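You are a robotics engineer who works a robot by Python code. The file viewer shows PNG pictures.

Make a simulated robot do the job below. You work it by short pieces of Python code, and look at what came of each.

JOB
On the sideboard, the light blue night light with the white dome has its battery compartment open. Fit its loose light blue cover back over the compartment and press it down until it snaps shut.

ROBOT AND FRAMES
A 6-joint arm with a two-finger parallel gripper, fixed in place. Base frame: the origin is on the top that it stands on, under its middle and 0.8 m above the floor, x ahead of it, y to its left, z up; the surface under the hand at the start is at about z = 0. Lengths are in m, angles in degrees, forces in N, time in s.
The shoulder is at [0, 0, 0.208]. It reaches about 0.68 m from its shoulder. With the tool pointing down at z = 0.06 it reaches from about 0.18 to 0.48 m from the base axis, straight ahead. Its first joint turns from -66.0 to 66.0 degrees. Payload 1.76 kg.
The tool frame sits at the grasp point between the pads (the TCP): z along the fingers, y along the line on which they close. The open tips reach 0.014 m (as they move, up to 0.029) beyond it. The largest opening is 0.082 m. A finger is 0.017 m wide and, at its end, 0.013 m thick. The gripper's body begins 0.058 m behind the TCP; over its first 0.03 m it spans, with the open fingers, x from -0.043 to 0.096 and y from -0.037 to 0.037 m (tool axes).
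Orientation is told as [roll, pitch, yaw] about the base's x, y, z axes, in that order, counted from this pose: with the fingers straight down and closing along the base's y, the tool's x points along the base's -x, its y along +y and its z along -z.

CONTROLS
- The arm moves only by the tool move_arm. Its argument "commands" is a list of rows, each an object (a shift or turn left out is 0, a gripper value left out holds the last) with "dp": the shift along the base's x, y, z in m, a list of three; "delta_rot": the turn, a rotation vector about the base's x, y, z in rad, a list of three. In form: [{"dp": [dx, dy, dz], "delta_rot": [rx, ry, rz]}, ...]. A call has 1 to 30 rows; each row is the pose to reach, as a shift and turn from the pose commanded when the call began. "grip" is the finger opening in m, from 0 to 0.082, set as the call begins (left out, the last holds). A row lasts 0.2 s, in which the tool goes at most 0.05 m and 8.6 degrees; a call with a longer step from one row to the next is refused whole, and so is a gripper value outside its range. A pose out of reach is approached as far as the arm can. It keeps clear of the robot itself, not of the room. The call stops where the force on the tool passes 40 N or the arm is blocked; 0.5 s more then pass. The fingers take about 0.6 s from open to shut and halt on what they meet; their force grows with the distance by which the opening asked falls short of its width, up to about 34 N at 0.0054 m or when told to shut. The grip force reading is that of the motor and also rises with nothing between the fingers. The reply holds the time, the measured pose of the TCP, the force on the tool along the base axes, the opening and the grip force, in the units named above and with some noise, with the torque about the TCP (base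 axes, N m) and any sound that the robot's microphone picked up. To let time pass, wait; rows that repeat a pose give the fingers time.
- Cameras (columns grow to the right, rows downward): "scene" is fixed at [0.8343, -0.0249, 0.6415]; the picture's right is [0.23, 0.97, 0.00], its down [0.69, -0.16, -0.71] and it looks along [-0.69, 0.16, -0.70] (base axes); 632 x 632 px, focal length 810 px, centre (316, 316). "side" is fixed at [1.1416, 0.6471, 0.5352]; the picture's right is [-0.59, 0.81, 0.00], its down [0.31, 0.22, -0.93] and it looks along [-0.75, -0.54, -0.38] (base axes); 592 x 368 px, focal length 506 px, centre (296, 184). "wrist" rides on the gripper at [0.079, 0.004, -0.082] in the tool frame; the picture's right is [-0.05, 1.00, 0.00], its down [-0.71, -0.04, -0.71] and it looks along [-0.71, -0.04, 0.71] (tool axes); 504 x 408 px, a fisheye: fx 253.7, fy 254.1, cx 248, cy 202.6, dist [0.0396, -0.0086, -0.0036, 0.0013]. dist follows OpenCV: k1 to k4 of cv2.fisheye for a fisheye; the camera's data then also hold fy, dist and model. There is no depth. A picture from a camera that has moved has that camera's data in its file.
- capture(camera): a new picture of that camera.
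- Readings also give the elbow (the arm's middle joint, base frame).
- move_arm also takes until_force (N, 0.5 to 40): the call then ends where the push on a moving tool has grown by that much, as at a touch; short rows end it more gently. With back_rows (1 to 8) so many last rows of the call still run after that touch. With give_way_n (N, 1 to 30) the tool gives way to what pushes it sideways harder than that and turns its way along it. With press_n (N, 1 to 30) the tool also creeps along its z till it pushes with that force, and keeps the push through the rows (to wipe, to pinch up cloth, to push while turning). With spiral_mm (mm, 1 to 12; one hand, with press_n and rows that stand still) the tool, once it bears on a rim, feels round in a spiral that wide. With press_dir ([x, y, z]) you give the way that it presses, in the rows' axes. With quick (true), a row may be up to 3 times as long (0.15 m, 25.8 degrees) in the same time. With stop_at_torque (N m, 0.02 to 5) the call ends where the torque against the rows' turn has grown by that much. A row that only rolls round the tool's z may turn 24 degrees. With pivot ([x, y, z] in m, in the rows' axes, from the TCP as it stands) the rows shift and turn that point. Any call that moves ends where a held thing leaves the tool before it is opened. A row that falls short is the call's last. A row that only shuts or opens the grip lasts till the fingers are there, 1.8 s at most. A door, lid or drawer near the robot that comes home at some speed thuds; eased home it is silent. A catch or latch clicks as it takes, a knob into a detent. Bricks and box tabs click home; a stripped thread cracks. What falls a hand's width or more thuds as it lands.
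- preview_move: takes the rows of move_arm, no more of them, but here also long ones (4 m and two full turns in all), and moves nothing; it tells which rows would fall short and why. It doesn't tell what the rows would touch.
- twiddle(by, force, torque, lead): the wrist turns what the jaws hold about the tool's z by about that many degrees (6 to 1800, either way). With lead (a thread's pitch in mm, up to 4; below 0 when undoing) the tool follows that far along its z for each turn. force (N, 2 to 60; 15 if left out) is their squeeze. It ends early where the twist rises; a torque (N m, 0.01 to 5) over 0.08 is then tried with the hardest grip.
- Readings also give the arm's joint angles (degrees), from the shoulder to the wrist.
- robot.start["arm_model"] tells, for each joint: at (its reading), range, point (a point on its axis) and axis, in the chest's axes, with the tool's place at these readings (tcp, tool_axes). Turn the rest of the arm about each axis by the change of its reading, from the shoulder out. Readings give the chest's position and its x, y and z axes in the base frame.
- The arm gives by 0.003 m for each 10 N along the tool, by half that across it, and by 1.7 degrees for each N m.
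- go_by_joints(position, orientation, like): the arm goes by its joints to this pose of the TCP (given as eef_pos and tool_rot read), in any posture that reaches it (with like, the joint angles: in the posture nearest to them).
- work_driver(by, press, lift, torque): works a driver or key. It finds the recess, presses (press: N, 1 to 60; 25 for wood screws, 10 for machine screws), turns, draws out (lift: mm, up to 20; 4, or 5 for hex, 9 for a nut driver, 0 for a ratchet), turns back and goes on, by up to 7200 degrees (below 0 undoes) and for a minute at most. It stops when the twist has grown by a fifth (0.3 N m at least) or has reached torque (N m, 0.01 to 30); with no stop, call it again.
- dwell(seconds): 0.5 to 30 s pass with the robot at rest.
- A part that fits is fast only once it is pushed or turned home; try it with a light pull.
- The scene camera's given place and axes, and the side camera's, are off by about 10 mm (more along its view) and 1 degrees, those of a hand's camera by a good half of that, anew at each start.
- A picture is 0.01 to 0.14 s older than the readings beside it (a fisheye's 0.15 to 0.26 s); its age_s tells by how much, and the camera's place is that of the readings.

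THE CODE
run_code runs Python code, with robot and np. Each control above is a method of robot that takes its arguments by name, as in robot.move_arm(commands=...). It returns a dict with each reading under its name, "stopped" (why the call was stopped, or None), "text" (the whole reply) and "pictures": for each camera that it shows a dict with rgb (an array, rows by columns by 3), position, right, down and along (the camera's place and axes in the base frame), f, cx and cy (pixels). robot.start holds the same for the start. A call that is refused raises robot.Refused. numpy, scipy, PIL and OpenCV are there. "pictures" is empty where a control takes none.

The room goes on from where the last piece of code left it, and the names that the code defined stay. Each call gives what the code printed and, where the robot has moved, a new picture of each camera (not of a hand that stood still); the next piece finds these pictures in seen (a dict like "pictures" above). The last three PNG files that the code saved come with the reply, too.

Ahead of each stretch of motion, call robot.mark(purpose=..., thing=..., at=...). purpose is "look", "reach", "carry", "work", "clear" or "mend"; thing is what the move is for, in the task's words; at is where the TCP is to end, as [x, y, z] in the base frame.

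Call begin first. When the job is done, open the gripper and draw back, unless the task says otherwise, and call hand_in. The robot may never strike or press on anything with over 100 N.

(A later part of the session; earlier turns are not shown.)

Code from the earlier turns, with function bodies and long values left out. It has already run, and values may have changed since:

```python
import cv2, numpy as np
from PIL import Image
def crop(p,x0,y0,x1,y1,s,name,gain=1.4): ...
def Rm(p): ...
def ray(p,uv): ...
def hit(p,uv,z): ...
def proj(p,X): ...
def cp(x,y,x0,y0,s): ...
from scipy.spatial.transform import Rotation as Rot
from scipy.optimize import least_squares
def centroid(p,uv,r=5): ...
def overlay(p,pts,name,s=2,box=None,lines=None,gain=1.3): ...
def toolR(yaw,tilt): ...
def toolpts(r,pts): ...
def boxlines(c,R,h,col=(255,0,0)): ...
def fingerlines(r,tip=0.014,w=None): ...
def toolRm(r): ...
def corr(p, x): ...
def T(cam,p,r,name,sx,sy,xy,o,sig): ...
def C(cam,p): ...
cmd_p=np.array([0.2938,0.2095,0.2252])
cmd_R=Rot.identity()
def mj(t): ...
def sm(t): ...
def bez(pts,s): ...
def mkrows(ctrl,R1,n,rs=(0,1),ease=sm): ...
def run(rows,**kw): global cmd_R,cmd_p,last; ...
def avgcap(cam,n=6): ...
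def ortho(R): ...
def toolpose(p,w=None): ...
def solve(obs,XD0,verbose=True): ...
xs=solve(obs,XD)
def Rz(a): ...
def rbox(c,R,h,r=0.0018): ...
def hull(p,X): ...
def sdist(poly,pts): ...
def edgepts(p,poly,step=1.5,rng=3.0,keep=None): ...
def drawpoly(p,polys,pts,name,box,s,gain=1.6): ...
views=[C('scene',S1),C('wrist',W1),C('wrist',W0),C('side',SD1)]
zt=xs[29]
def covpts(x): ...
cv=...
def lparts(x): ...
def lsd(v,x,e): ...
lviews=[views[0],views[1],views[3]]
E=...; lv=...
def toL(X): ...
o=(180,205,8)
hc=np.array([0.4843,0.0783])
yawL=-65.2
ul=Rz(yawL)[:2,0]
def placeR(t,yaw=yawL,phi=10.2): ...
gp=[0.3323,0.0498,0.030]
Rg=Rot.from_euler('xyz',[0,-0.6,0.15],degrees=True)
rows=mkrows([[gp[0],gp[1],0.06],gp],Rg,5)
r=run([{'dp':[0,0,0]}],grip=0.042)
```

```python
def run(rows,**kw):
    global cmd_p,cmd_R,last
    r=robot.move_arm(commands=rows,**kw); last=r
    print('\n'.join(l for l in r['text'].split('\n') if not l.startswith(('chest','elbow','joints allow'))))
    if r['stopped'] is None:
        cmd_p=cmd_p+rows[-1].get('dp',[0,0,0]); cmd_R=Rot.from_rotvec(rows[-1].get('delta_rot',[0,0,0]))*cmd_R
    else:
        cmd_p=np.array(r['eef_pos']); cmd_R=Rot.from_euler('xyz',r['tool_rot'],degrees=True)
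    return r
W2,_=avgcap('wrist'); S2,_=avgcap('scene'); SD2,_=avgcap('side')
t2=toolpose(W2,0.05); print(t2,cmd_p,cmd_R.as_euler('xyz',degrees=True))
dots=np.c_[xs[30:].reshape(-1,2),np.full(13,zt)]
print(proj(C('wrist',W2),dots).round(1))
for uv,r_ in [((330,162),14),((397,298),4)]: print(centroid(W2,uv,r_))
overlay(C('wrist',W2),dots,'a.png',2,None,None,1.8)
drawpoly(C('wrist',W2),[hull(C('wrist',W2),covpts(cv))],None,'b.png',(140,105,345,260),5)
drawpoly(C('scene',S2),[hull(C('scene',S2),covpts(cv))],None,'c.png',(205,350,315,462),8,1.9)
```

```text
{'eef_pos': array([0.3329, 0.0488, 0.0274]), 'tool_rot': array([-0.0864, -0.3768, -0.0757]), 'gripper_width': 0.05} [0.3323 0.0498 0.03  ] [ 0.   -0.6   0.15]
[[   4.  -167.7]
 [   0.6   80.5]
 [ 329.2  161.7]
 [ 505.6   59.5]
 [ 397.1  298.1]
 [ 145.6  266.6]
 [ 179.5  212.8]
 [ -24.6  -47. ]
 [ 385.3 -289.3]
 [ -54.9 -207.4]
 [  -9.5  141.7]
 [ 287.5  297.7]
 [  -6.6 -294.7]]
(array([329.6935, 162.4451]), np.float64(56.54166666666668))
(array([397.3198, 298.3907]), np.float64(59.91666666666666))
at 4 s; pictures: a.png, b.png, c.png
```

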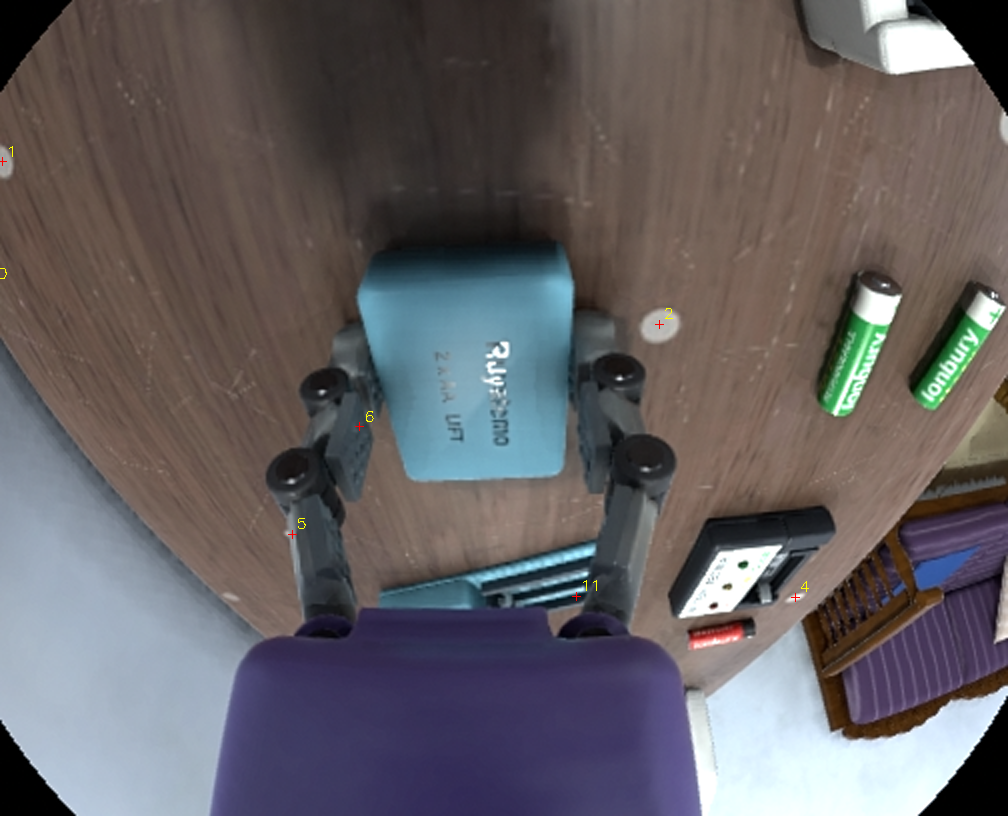

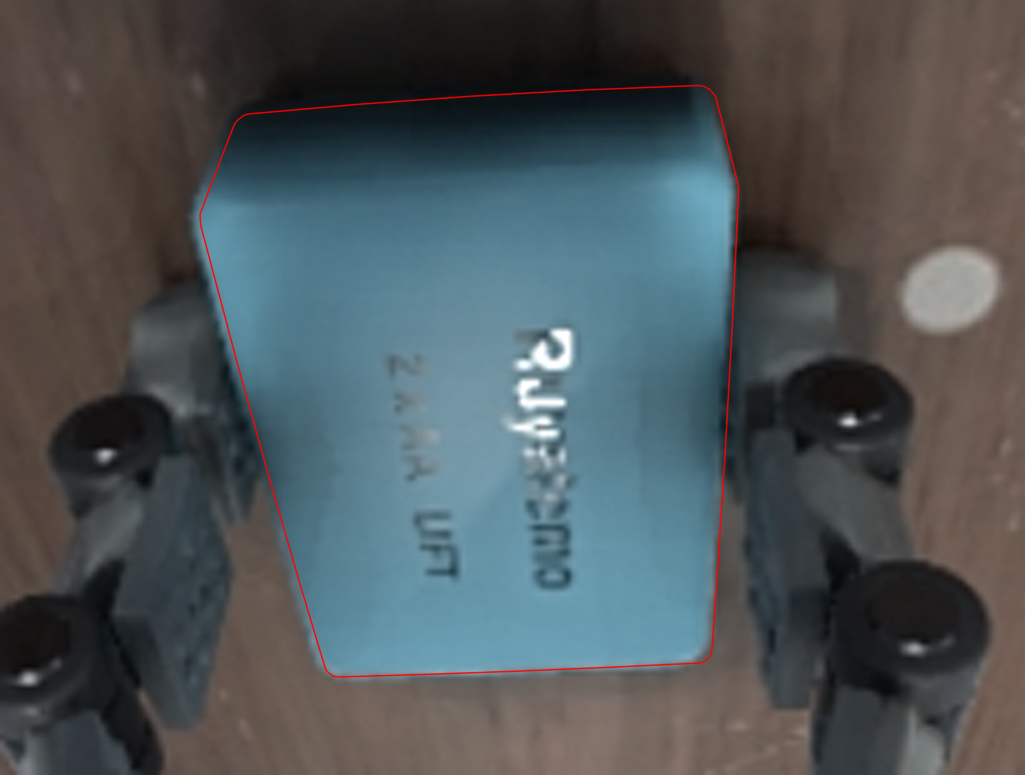

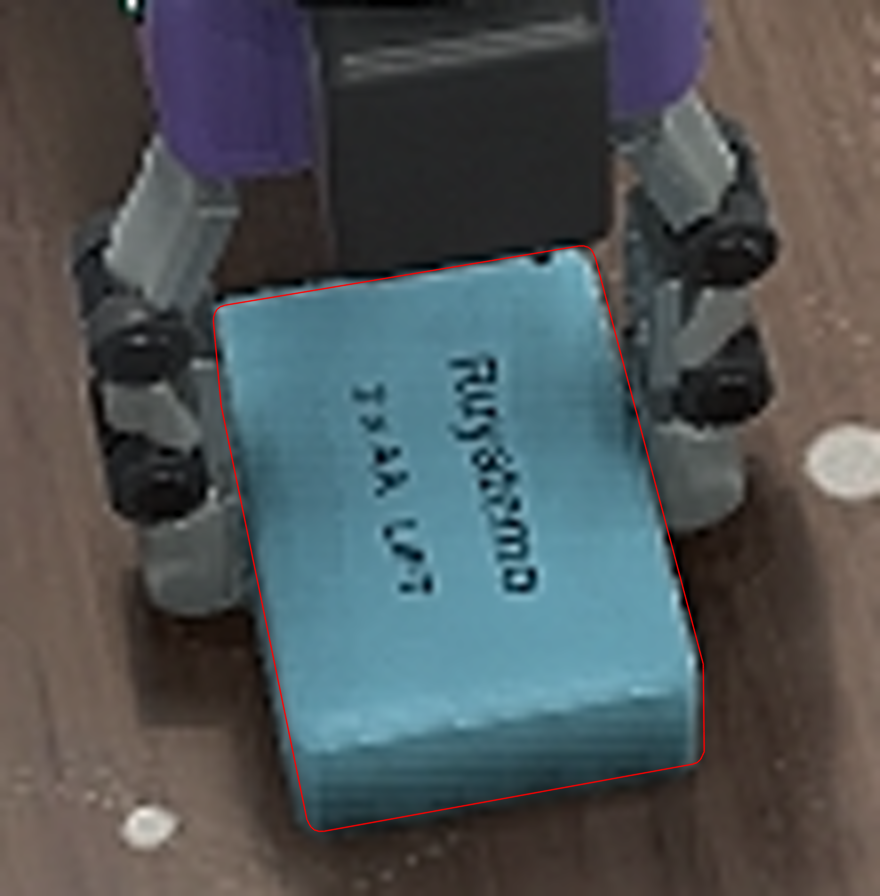

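```python
# holder fit: cx,cy,yaw,halfL,halfW,hp,hr
picks=[(views[0],cp(418,862,265,490,10),(1,1,0),.3),(views[0],cp(418,830,265,490,10),(1,1,1),.4),
       (views[0],cp(1006,445,265,490,10),(-1,1,0),.3),(views[0],cp(1004,416,265,490,10),(-1,1,1),.4),
       (views[0],cp(140,495,265,490,10),(1,-1,1),.3),(views[0],cp(142,527,265,490,10),(1,-1,0),.4),(views[0],cp(728,103,265,490,10),(-1,-1,1),.7),
       (views[1],cp(905,192,180,205,8),(-1,-1,0),.5),(views[1],cp(466,335,180,205,8),(1,-1,0),.5),(views[1],cp(915,220,180,205,8),(-1,-1,1),.6),(views[1],cp(472,362,180,205,8),(1,-1,1),.6),
       (views[3],cp(497,413,198,232,13),(1,1,0),.4),(views[3],cp(497,385,198,232,13),(1,1,1),.4),(views[3],cp(918,457,198,232,13),(-1,1,0),.4),(views[3],cp(920,428,198,232,13),(-1,1,1),.4),(views[3],cp(976,328,198,232,13),(-1,-1,0),1.5)]
def hpt(x,k): return np.array([x[0],x[1],x[5+k[2]]])+Rz(x[2])@[k[0]*x[3],k[1]*x[4],0]
s=least_squares(lambda x:np.concatenate([(proj(v,hpt(x,k))[0]-uv)/sg for v,uv,k,sg in picks]),[.4843,.0783,-65.2,.033,.02,.006,.011],x_scale=[.001,.001,1,.001,.001,.001,.001])
hv=s.x; print(hv); print(s.fun.reshape(-1,2).round(1).tolist())
def hlines(x):
    L=[]
    for sy in(-1,1): L+=boxlines(np.array([x[0],x[1],(x[5]+x[6])/2])+Rz(x[2])@[0,sy*(x[4]-.0018),0],Rz(x[2]),np.array([x[3],.0018,(x[6]-x[5])/2]))
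    return L
overlay(views[0],None,'a.png',10,(265,490,380,595),hlines(hv),1.7)
overlay(views[1],None,'b.png',10,(220,215,315,280),hlines(hv),1.7)
# light with fixed plate height
for it in range(2):
    v=views[0]; hs=[hull(v,X) for X in lparts(lv)]
    E=[]
    for v in lviews:
        hs=[hull(v,X) for X in lparts(lv)]
        e=np.vstack([edgepts(v,hs[i],keep=lambda c:sdist(hs[1-i],c[None])[0]>-0.3) for i in(0,1)])
        hh=hull(v,np.vstack([hpt(np.r_[hv[:6],.018],(a,b,c)) for a in(-1,1) for b in(-1,1) for c in(0,1)]))
        E.append(e[sdist(hh,e)>1] if v is not views[0] else e)
    s=least_squares(lambda x:np.concatenate([lsd(v,x,e) for v,e in zip(lviews,E)]+[[(x[3]+x[4])*1e4,(x[7]+zt-hv[5])*2e4]]),lv,x_scale=[.001,.001,1]+[.001]*6,loss='soft_l1',f_scale=.3)
    lv=s.x; print(lv,s.fun.std())
print('holder in light frame',toL([hv[0],hv[1],0]))
v2=[C('wrist',W2),C('scene',S2)]
for v in v2:
    c2=cv.copy()
    for it in range(2):
        e=edgepts(v,hull(v,covpts(c2)))
        s=least_squares(lambda x:sdist(hull(v,covpts(np.r_[x,c2[5]])),e),c2[:5],x_scale=[.001,.001,1,.001,.001],loss='soft_l1',f_scale=.3); c2[:5]=s.x
    print(c2,len(e),s.fun.std())
```

```text
[  0.4842   0.0779 -65.3112   0.0329   0.02     0.0058   0.0109]
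[[-0.3, -0.4], [-0.2, 0.3], [-0.4, -0.2], [1.0, -0.5], [0.4, 0.0], [0.1, -0.4], [-0.5, 0.1], [0.1, 0.1], [0.7, -0.2], [-1.0, 0.6], [-0.8, 0.4], [-0.4, 0.6], [-0.6, 0.4], [0.2, 0.9], [-0.3, 0.8], [0.3, -0.2]]
[  0.4842   0.077  -65.0831  -0.0374   0.0374   0.094    0.0506   0.0067
   0.0223] 0.46165199250008065
[  0.4842   0.077  -65.0763  -0.0374   0.0374   0.094    0.0506   0.0066
   0.0223] 0.4237704039640256
holder in light frame [-0.0008  0.0003  0.0008]
[0.3402 0.0489 0.0473 0.0707 0.0497 0.0203] 150 0.2759437177433283
[ 0.3406  0.0489 -0.2225  0.0709  0.0492  0.0203] 113 0.3056092149572128
at 4 s; pictures: a.png, b.png
```

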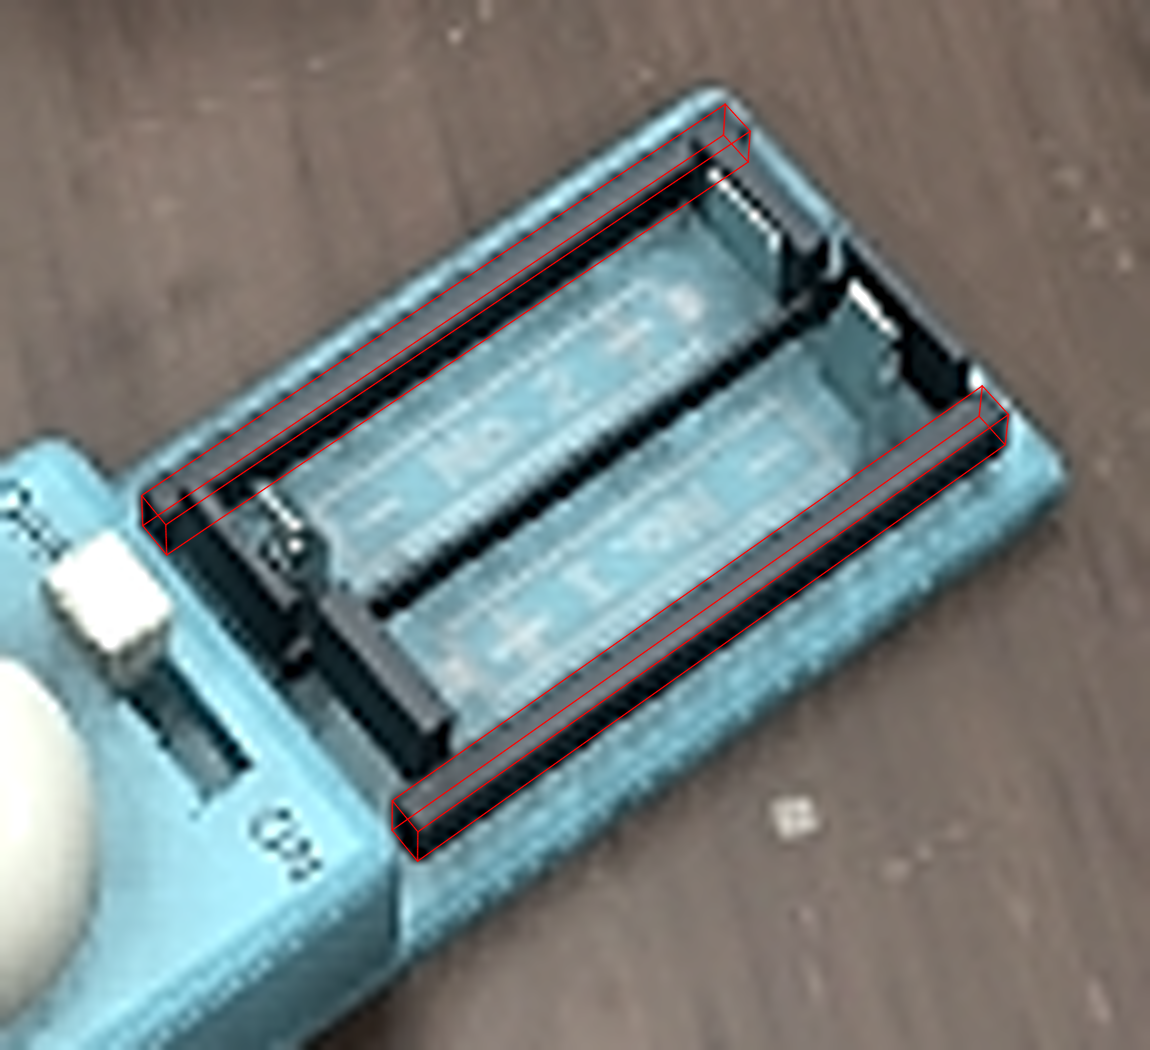

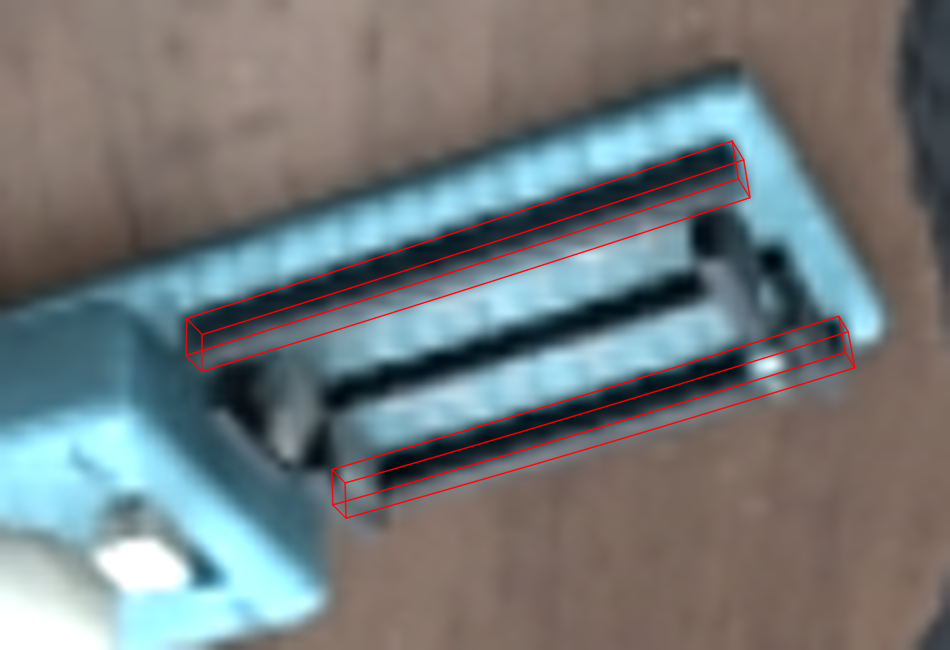

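```python
pg=np.array([0.3324,0.0492,0.028]); Rgm=Rot.from_euler('xyz',[-0.1,-0.38,-0.05],degrees=True)
cb_t=Rgm.inv().apply(np.array([0.3404,0.0489,zt])-pg); Rc_t=Rgm.inv()*Rot.from_euler('z',-0.05,degrees=True)
hc=np.array([0.4842,0.0778])
def tcp_for(cb,R): return np.array(cb)-R.apply(cb_t)
Rh=placeR(2.9,-65.2)
ph=tcp_for([hc[0],hc[1],0.026],Rh); print(ph,(Rh*Rc_t).as_euler('xyz',degrees=True))
rows=mkrows([[0.3323,0.0498,0.095],[ph[0]-0.012,ph[1]+0.008,0.095],ph],Rh,14,rs=(0.04,0.9))
dome=np.array([lv[0],lv[1],0])+Rz(lv[2])@[0.072,0,0.022]; sw=np.array([lv[0],lv[1],0])+Rz(lv[2])@[0.045,-0.008,0.028]
for w in rows:
    p=cmd_p+w['dp']; R=Rot.from_rotvec(w['delta_rot'])*cmd_R
    c=p+R.apply(cb_t); Rc=R*Rc_t
    def d(q):
        l=Rc.inv().apply(q-c)-[0,0,.01]; return np.linalg.norm(np.clip(np.abs(l)-[.0355,.025,.01],0,None))
    print(p,c[2].round(4),round(d(dome)-.018,4),round(d(sw)-.004,4))
pv=robot.preview_move(commands=rows); print(pv['text'])
if pv['text'].startswith('every'):
    robot.mark(purpose='carry',thing='light blue cover',at=[float(v) for v in ph])
    r=run(rows)
```

```text
[0.4797 0.0847 0.0547] [  2.9063  -0.3512 -65.1986]
[0.3324 0.0498 0.0328] 0.0041 0.1213 0.1161
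[0.3335 0.0502 0.0402] 0.0115 0.121 0.1154
[0.3375 0.0514 0.0503] 0.0216 0.1188 0.1118
[0.3462 0.0541 0.0612] 0.0325 0.1122 0.103
[0.3604 0.0584 0.0709] 0.0422 0.1008 0.0895
[0.3794 0.064  0.078 ] 0.0494 0.086 0.0731
[0.4015 0.0703 0.0818] 0.0532 0.0701 0.0566
[0.424  0.0762 0.0821] 0.0534 0.0557 0.0424
[0.4442 0.0811 0.0791] 0.0504 0.0437 0.031
[0.46   0.0842 0.0737] 0.045 0.0343 0.0217
[0.4707 0.0856 0.0673] 0.0386 0.0274 0.0141
[0.4766 0.0856 0.061 ] 0.0323 0.0227 0.009
[0.4791 0.0851 0.0564] 0.0277 0.0202 0.0068
[0.4797 0.0847 0.0547] 0.026 0.0195 0.0063
every row is in reach
time: 7.6
eef_pos: [0.4803, 0.0833, 0.0546]
tool_rot: [2.6, -0.8, -65.0]
contact_force: [0.0, 0.0, -0.1]
torque: [0.0, -0.01, -0.01]
gripper_width: 0.0501
gripper_force: 33.3
joint angles: [-10.1, 72.3, 0.0, 24.7, 0.8, 80.3, 74.3]
at 8 s; pictures: scene, wrist, side
```

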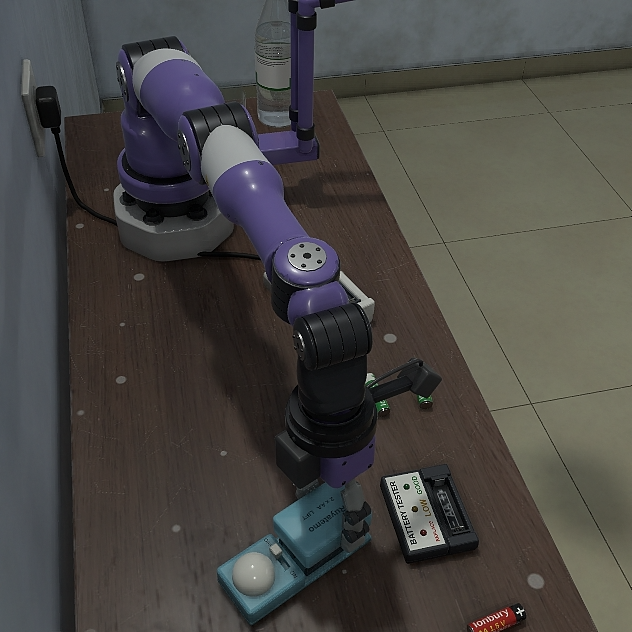

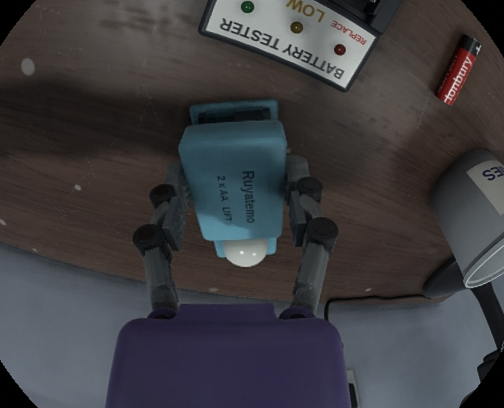

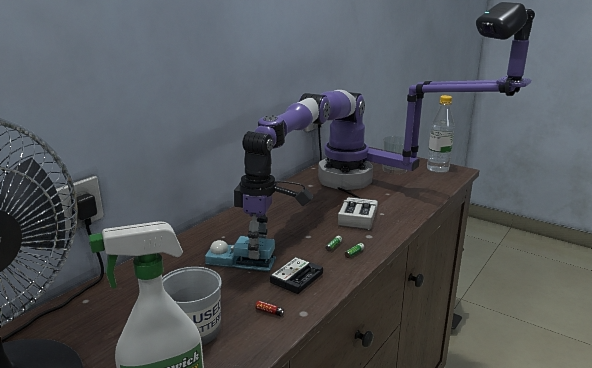

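```python
W3,_=avgcap('wrist'); S3,_=avgcap('scene'); SD3,_=avgcap('side')
t3=toolpose(W3,0.05); print(t3,cmd_p,cmd_R.as_euler('xyz',degrees=True))
ch=np.array([0.0707,0.0496,0.0203])/2
def covat(cb,R): return rbox(cb+R@[0,0,ch[2]],R,ch)
# cover pose via wrist-derived tool poses
R2=Rot.from_euler('xyz',t2['tool_rot'],degrees=True); R3=Rot.from_euler('xyz',t3['tool_rot'],degrees=True)
cbw=t3['eef_pos']+(R3*R2.inv()).apply(np.array([0.3402,0.0489,zt])-t2['eef_pos']); Rcw=(R3*R2.inv()).as_matrix()
print('cover by wrist pose',cbw,Rot.from_matrix(Rcw).as_euler('xyz',degrees=True))
def rect(x,z,hl,hw,col):
    P_=[np.array([x[0],x[1],z])+Rz(x[2])@[a*hl,b*hw,0] for a,b in[(1,1),(1,-1),(-1,-1),(-1,1)]]
    return [(P_[i],P_[(i+1)%4],col) for i in range(4)]
w3=C('wrist',W3); s3=C('scene',S3); sd3=C('side',SD3)
drawpoly(w3,[hull(w3,covat(cbw,Rcw))]+[hull(w3,X) for X in lparts(lv)]+[proj(w3,np.array([l[0] for l in rect(hv,hv[6],hv[3],hv[4],0)]))],None,'a.png',(160,85,310,275),6,1.7)
drawpoly(s3,[hull(s3,covat(cbw,Rcw))]+[hull(s3,X) for X in lparts(lv)],None,'b.png',(255,470,385,600),8,1.9)
drawpoly(sd3,[hull(sd3,covat(cbw,Rcw))],None,'c.png',(198,215,290,280),12,1.6)
```

```text
{'eef_pos': array([0.4795, 0.0835, 0.0551]), 'tool_rot': array([  2.6326,  -0.7954, -65.0718]), 'gripper_width': 0.05} [0.4797 0.0847 0.0547] [  2.8065  -0.7307 -65.2179]
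cover by wrist pose [0.484  0.0774 0.027 ] [  2.7182  -0.4226 -64.9783]
at 8 s; pictures: a.png, b.png, c.png
```

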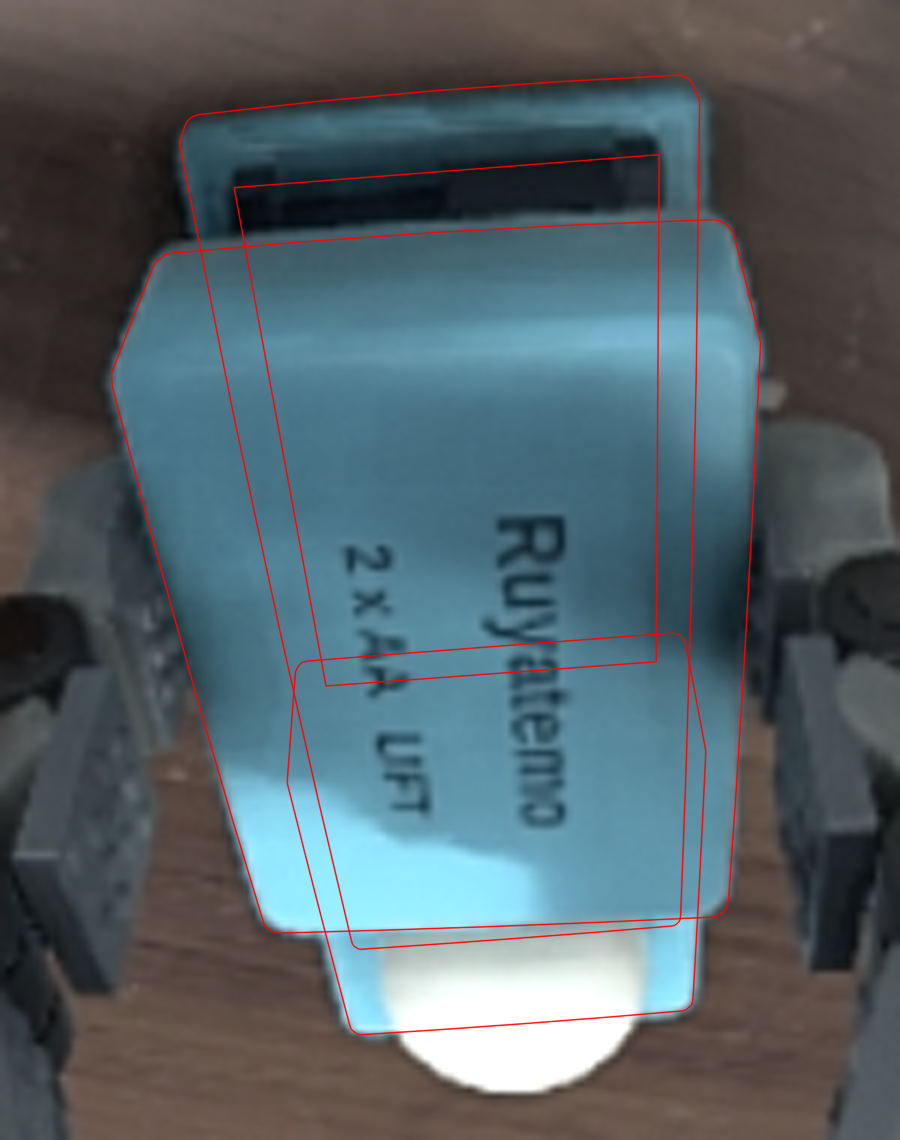

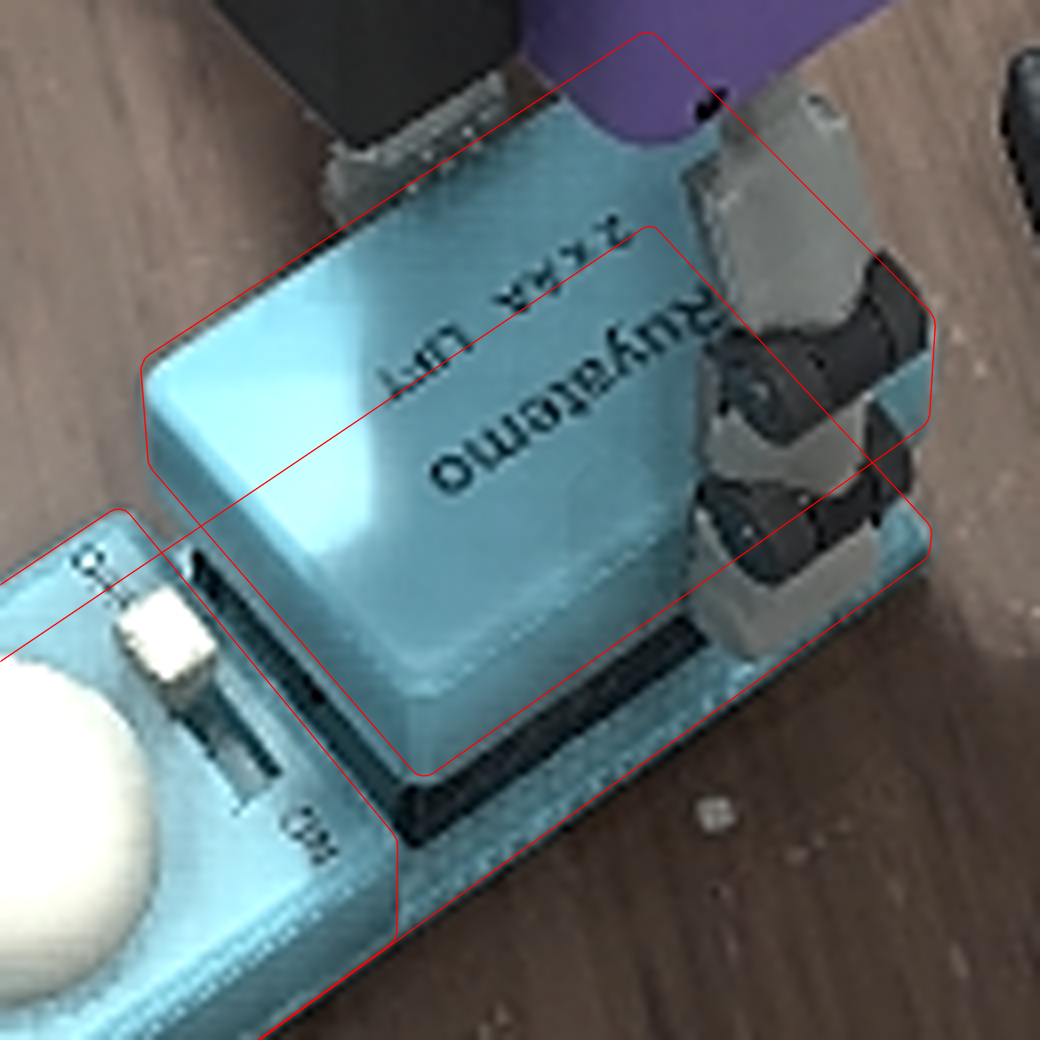

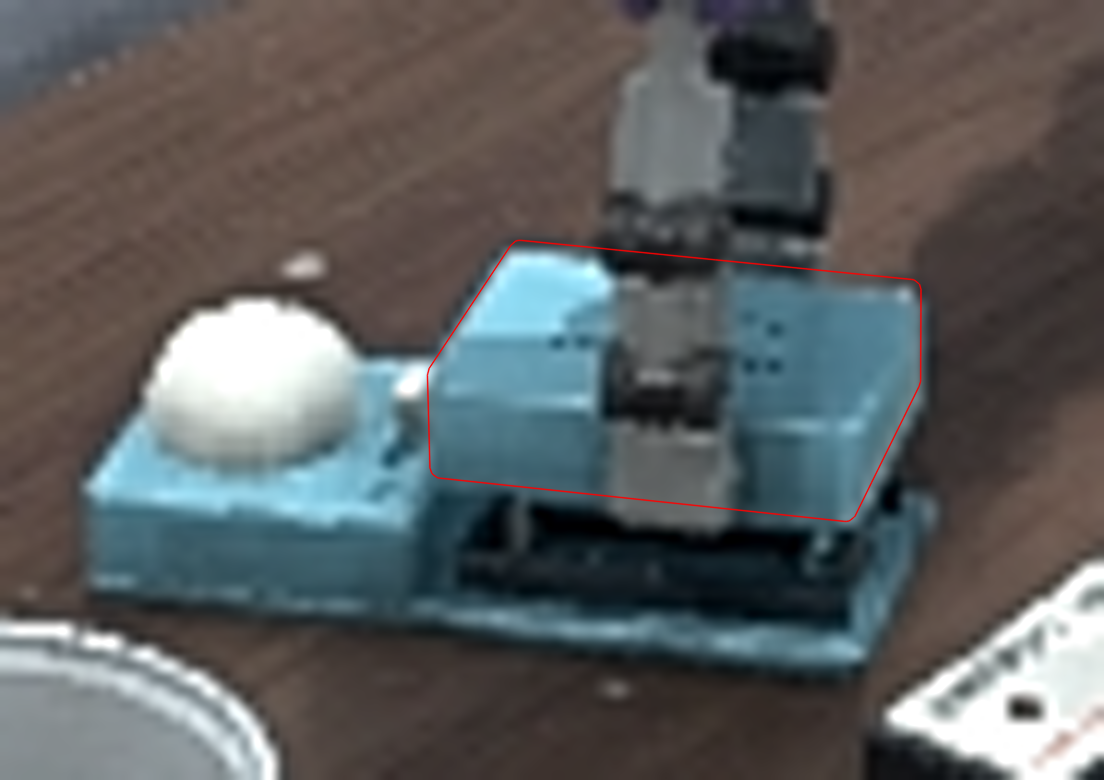

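```python
Rd=placeR(2.3,-65.3)
hc2=np.array([0.4843,0.0780])
pd=tcp_for([hc2[0],hc2[1],0.005],Rd); print(pd)
rows=mkrows([pd],Rd,7,rs=(0,0.6),ease=lambda t:1-(1-t)**1.3)
print(robot.preview_move(commands=rows)['text'])
robot.mark(purpose='carry',thing='light blue cover',at=[float(v) for v in pd+[0,0,0.002]])
r=run(rows,until_force=4)
```

```text
[0.4801 0.085  0.0337]
every row is in reach
time: 9.8
eef_pos: [0.4806, 0.0854, 0.0349]
tool_rot: [2.1, -0.5, -65.5]
contact_force: [-0.4, 0.8, 2.5]
torque: [-0.03, 0.13, -0.03]
gripper_width: 0.0501
gripper_force: 33.4
joint angles: [-10.0, 76.6, 0.0, 20.9, -0.3, 80.4, 75.8]
heard: snap
at 10 s; pictures: scene, wrist, side
```

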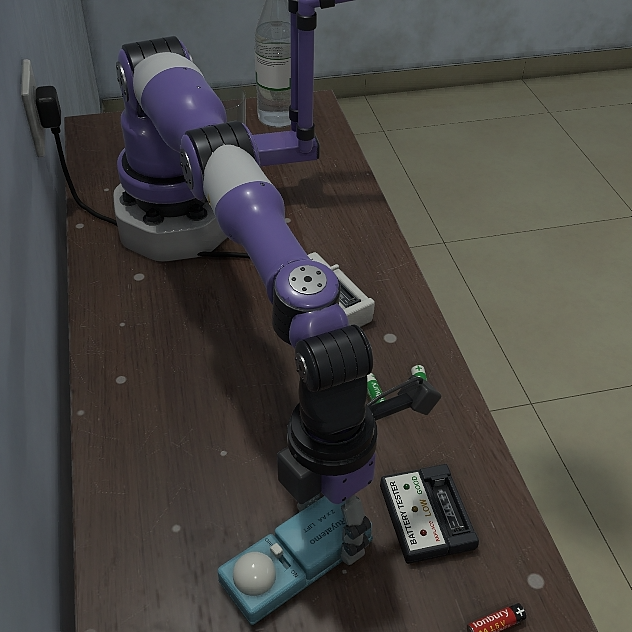

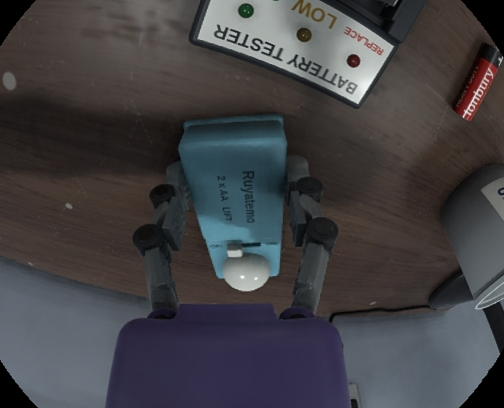

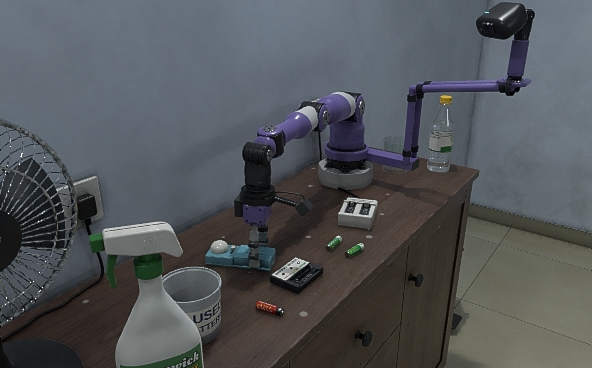

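```python
W4,_=avgcap('wrist'); S4,_=avgcap('scene'); SD4,_=avgcap('side')
t4=toolpose(W4,0.05); print(t4)
R4=Rot.from_euler('xyz',t4['tool_rot'],degrees=True)
cbw=t4['eef_pos']+(R4*R2.inv()).apply(np.array([0.3402,0.0489,zt])-t2['eef_pos']); Rcw=(R4*R2.inv()).as_matrix()
print('cover by wrist pose',cbw,Rot.from_matrix(Rcw).as_euler('xyz',degrees=True))
crop(W4,160,100,310,295,6,'a.png',1.7); crop(S4,210,485,385,632,7,'b.png',1.9); crop(SD4,198,225,290,280,12,'c.png',1.7)
```

```text
{'eef_pos': array([0.4809, 0.0847, 0.0353]), 'tool_rot': array([  1.9828,  -0.4618, -65.6315]), 'gripper_width': 0.05}
cover by wrist pose [0.485  0.0785 0.0072] [  2.069   -0.088  -65.5423]
at 10 s; pictures: a.png, b.png, c.png
```

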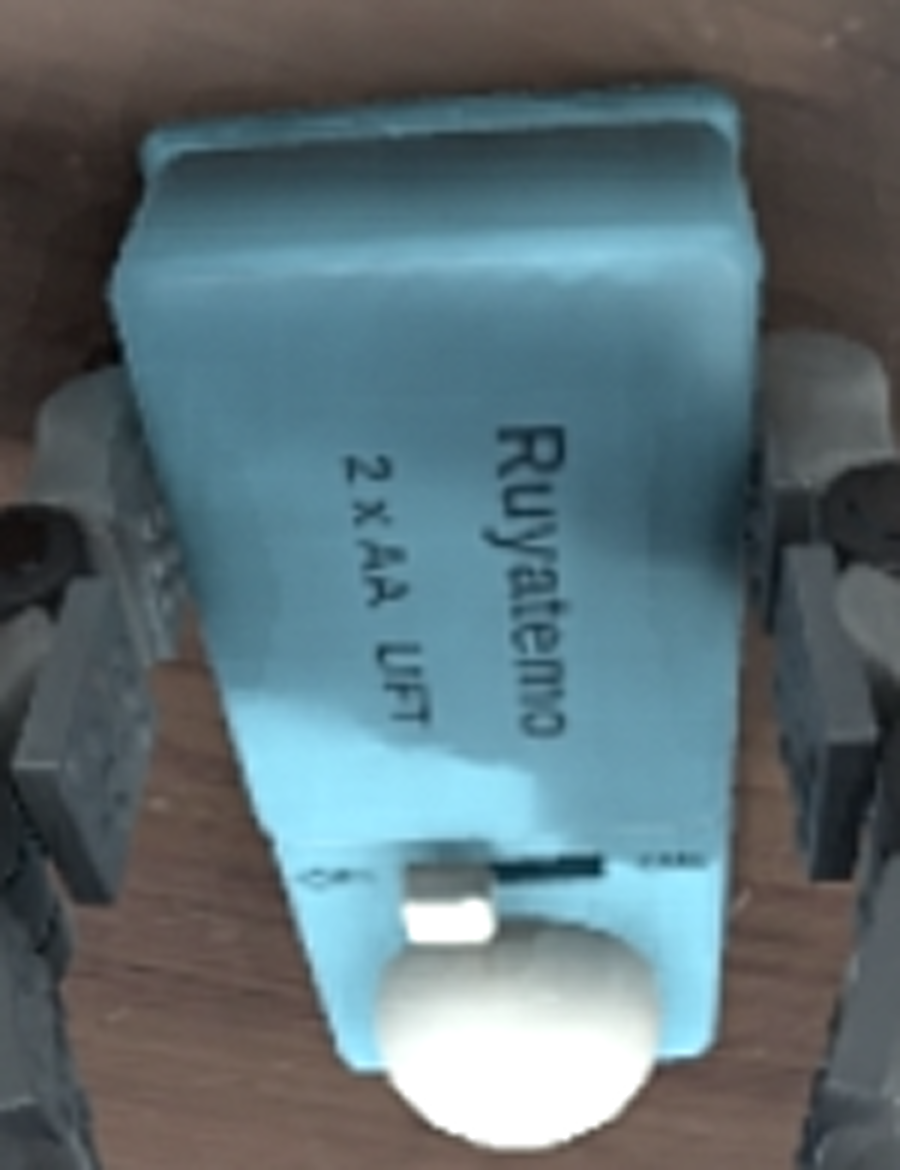

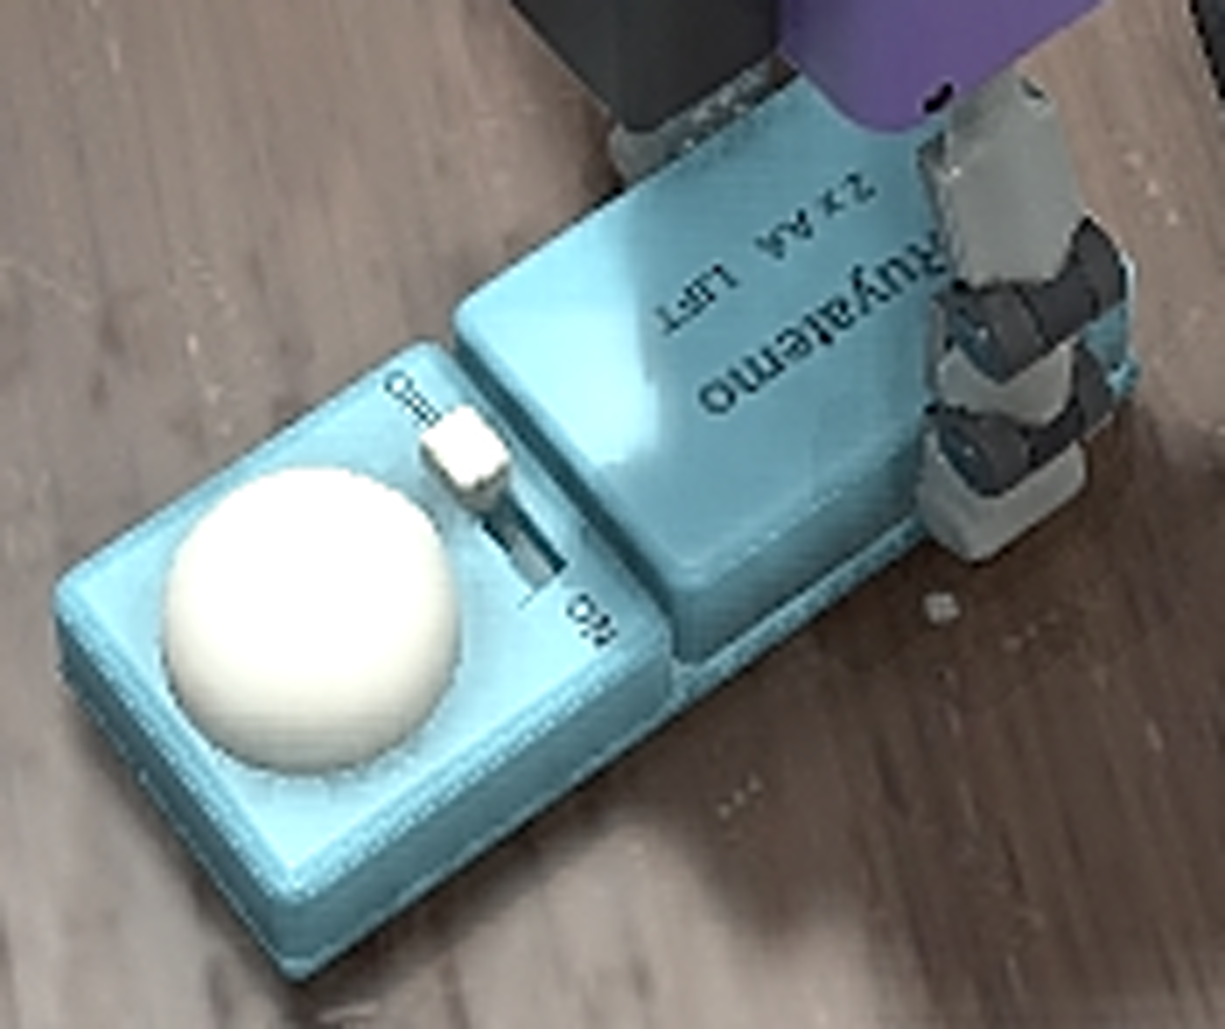

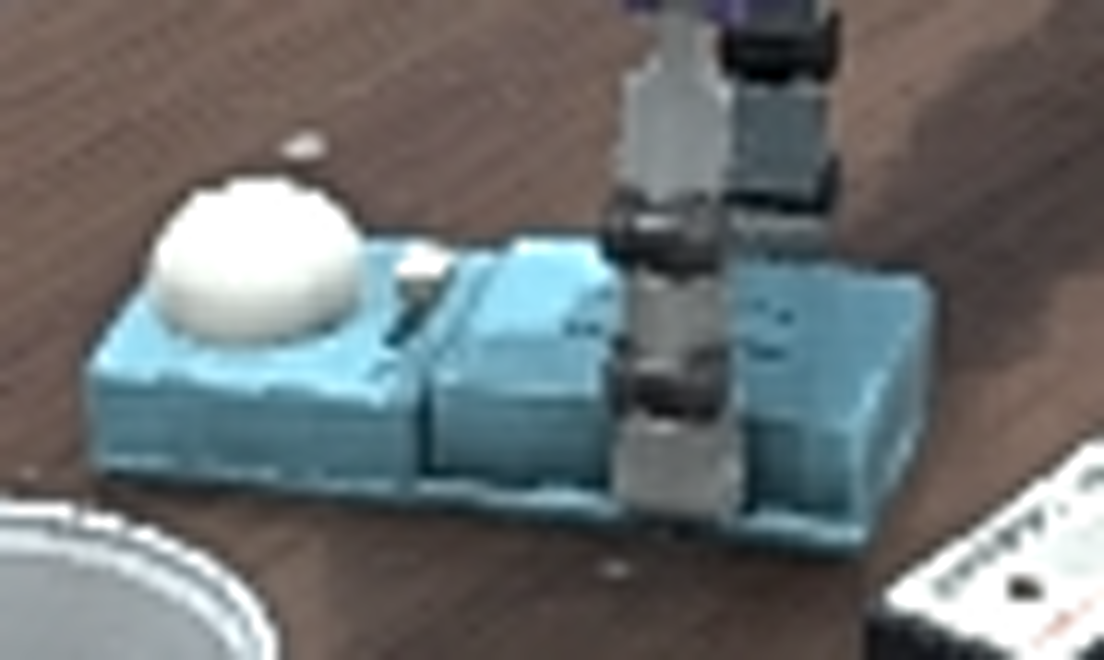

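```python
def diffimg(a,b,box,s,name):
    x0,y0,x1,y1=box
    A=a['rgb'][y0:y1,x0:x1].mean(2); B=b['rgb'][y0:y1,x0:x1].mean(2); B=B*np.median(A)/np.median(B)
    im=np.clip(np.dstack([A,B,B])*1.5,0,255).astype(np.uint8)
    Image.fromarray(cv2.resize(im,None,fx=s,fy=s,interpolation=cv2.INTER_CUBIC)).save(name)
diffimg(S3,S4,(210,525,330,632),9,'a.png'); diffimg(SD3,SD4,(198,230,260,275),14,'b.png')
def dome_c(p,uv,r):
    x,y=uv; w=p['rgb'][y-r:y+r+1,x-r:x+r+1]; a=w[:,:,0]; m=np.clip((a-a.max()*0.5)/(a.max()*0.1),0,1)
    yy,xx=np.mgrid[y-r:y+r+1,x-r:x+r+1]; return np.array([(m*xx).sum(),(m*yy).sum()])/m.sum()
for a,b,uv,r_ in[(S3,S4,(254,573),23),(SD3,SD4,(219,247),10)]: print(dome_c(b,uv,r_)-dome_c(a,uv,r_))
# predicted shift of the dome if the light is rigid with the cover
dm=np.array([0.072,0,0.026]); d0=np.array([lv[0],lv[1],0])+Rz(lv[2])@dm
loc=Rz(-65.2).T@(d0-[hv[0],hv[1],hv[5]]); d1=cbw+Rcw@loc
print(d1-d0,[proj(v,d1)-proj(v,d0) for v in(s3,sd3)])
```

```text
[ 1.1991 -0.8876]
[ 0.7992 -0.1085]
[-0.0003  0.0002  0.0015] [array([[ 0.0627, -1.2383]]), array([[ 0.1149, -0.6928]])]
at 10 s; pictures: a.png, b.png
```

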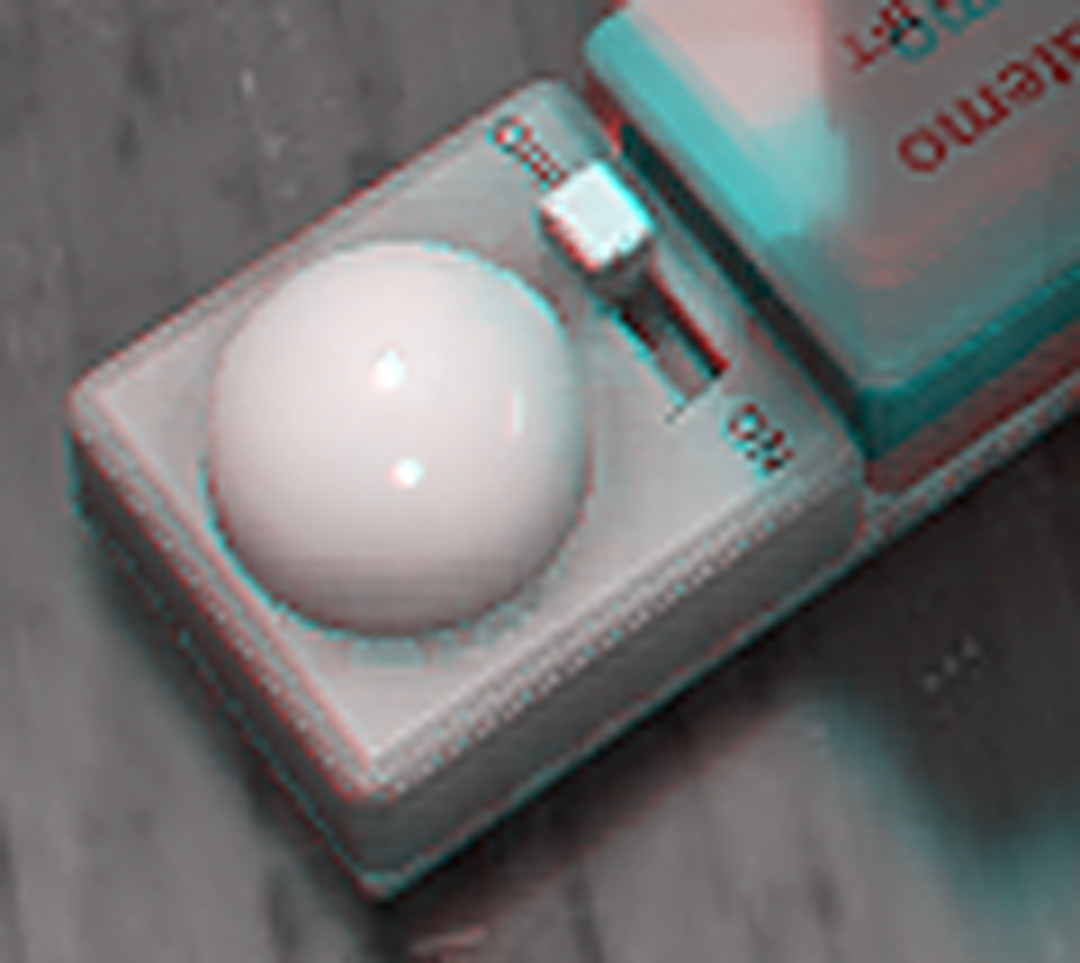

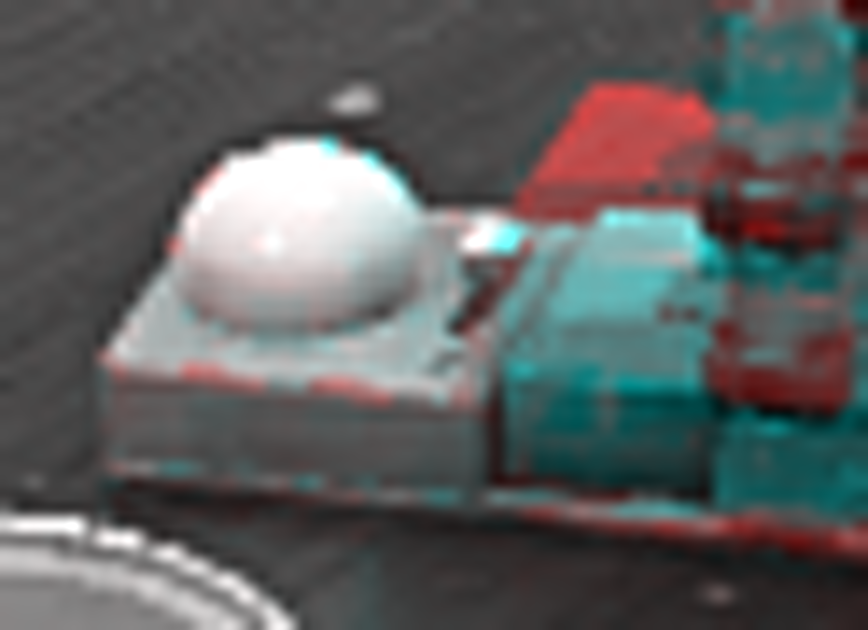

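```python
def pair(ps,box,s,name,g=1.7):
    x0,y0,x1,y1=box
    Image.fromarray(np.hstack([cv2.resize(np.clip(p['rgb'][y0:y1,x0:x1]*g,0,255).astype(np.uint8),None,fx=s,fy=s,interpolation=cv2.INTER_CUBIC) for p in ps])).save(name)
pair([S3,S4],(212,560,322,630),7,'a.png',1.9)
pair([SD3,SD4],(200,232,282,276),9,'b.png')
```

```text
at 10 s; pictures: a.png, b.png
```

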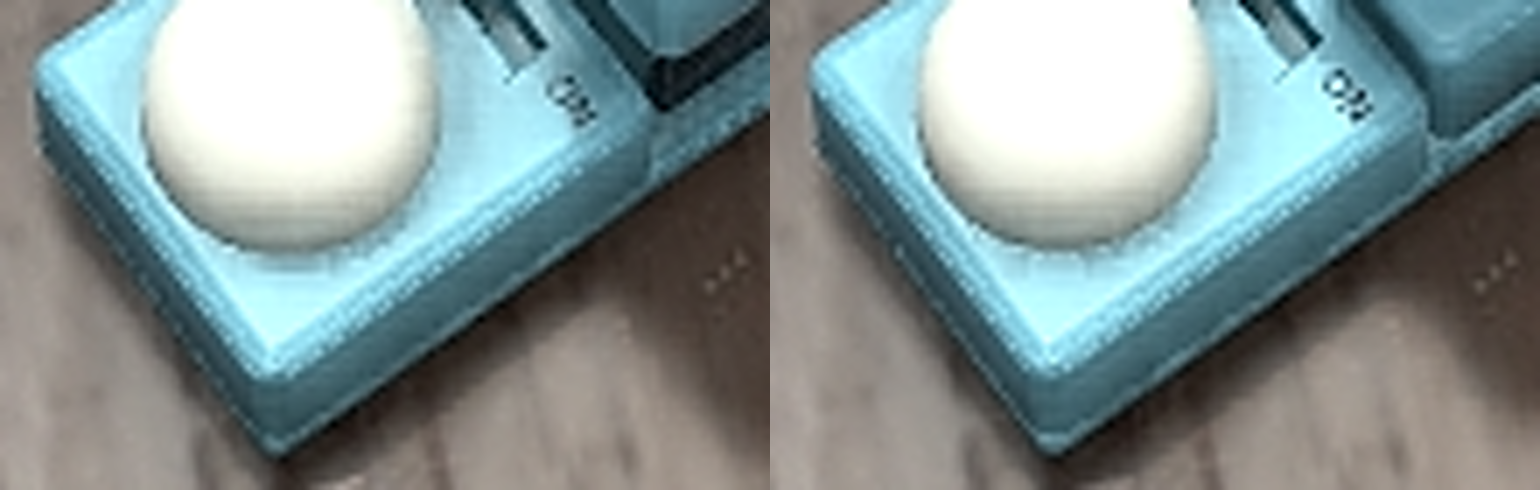

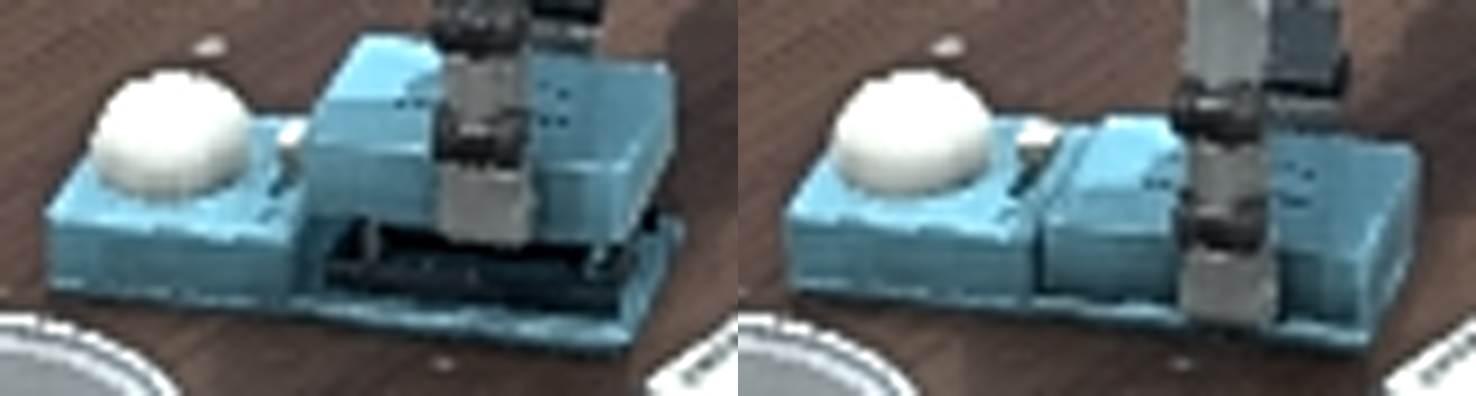

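```python
robot.mark(purpose='work',thing='light blue cover',at=[0.4806,0.0852,0.034])
zc=cmd_p[2]
r=run([{'dp':[0,0,-0.0015]},{'dp':[0,0,-0.003]}],until_force=12)
print(cmd_p)
```

```text
time: 10.5
eef_pos: [0.4802, 0.085, 0.0349]
tool_rot: [2.3, -0.5, -65.5]
contact_force: [1.1, 2.8, 10.2]
torque: [-0.03, 0.19, -0.03]
gripper_width: 0.0501
gripper_force: 33.6
joint angles: [-10.0, 75.3, 0.0, 23.5, -0.3, 79.0, 75.8]
[0.4801 0.085  0.0307]
at 11 s; pictures: scene, wrist, side
```

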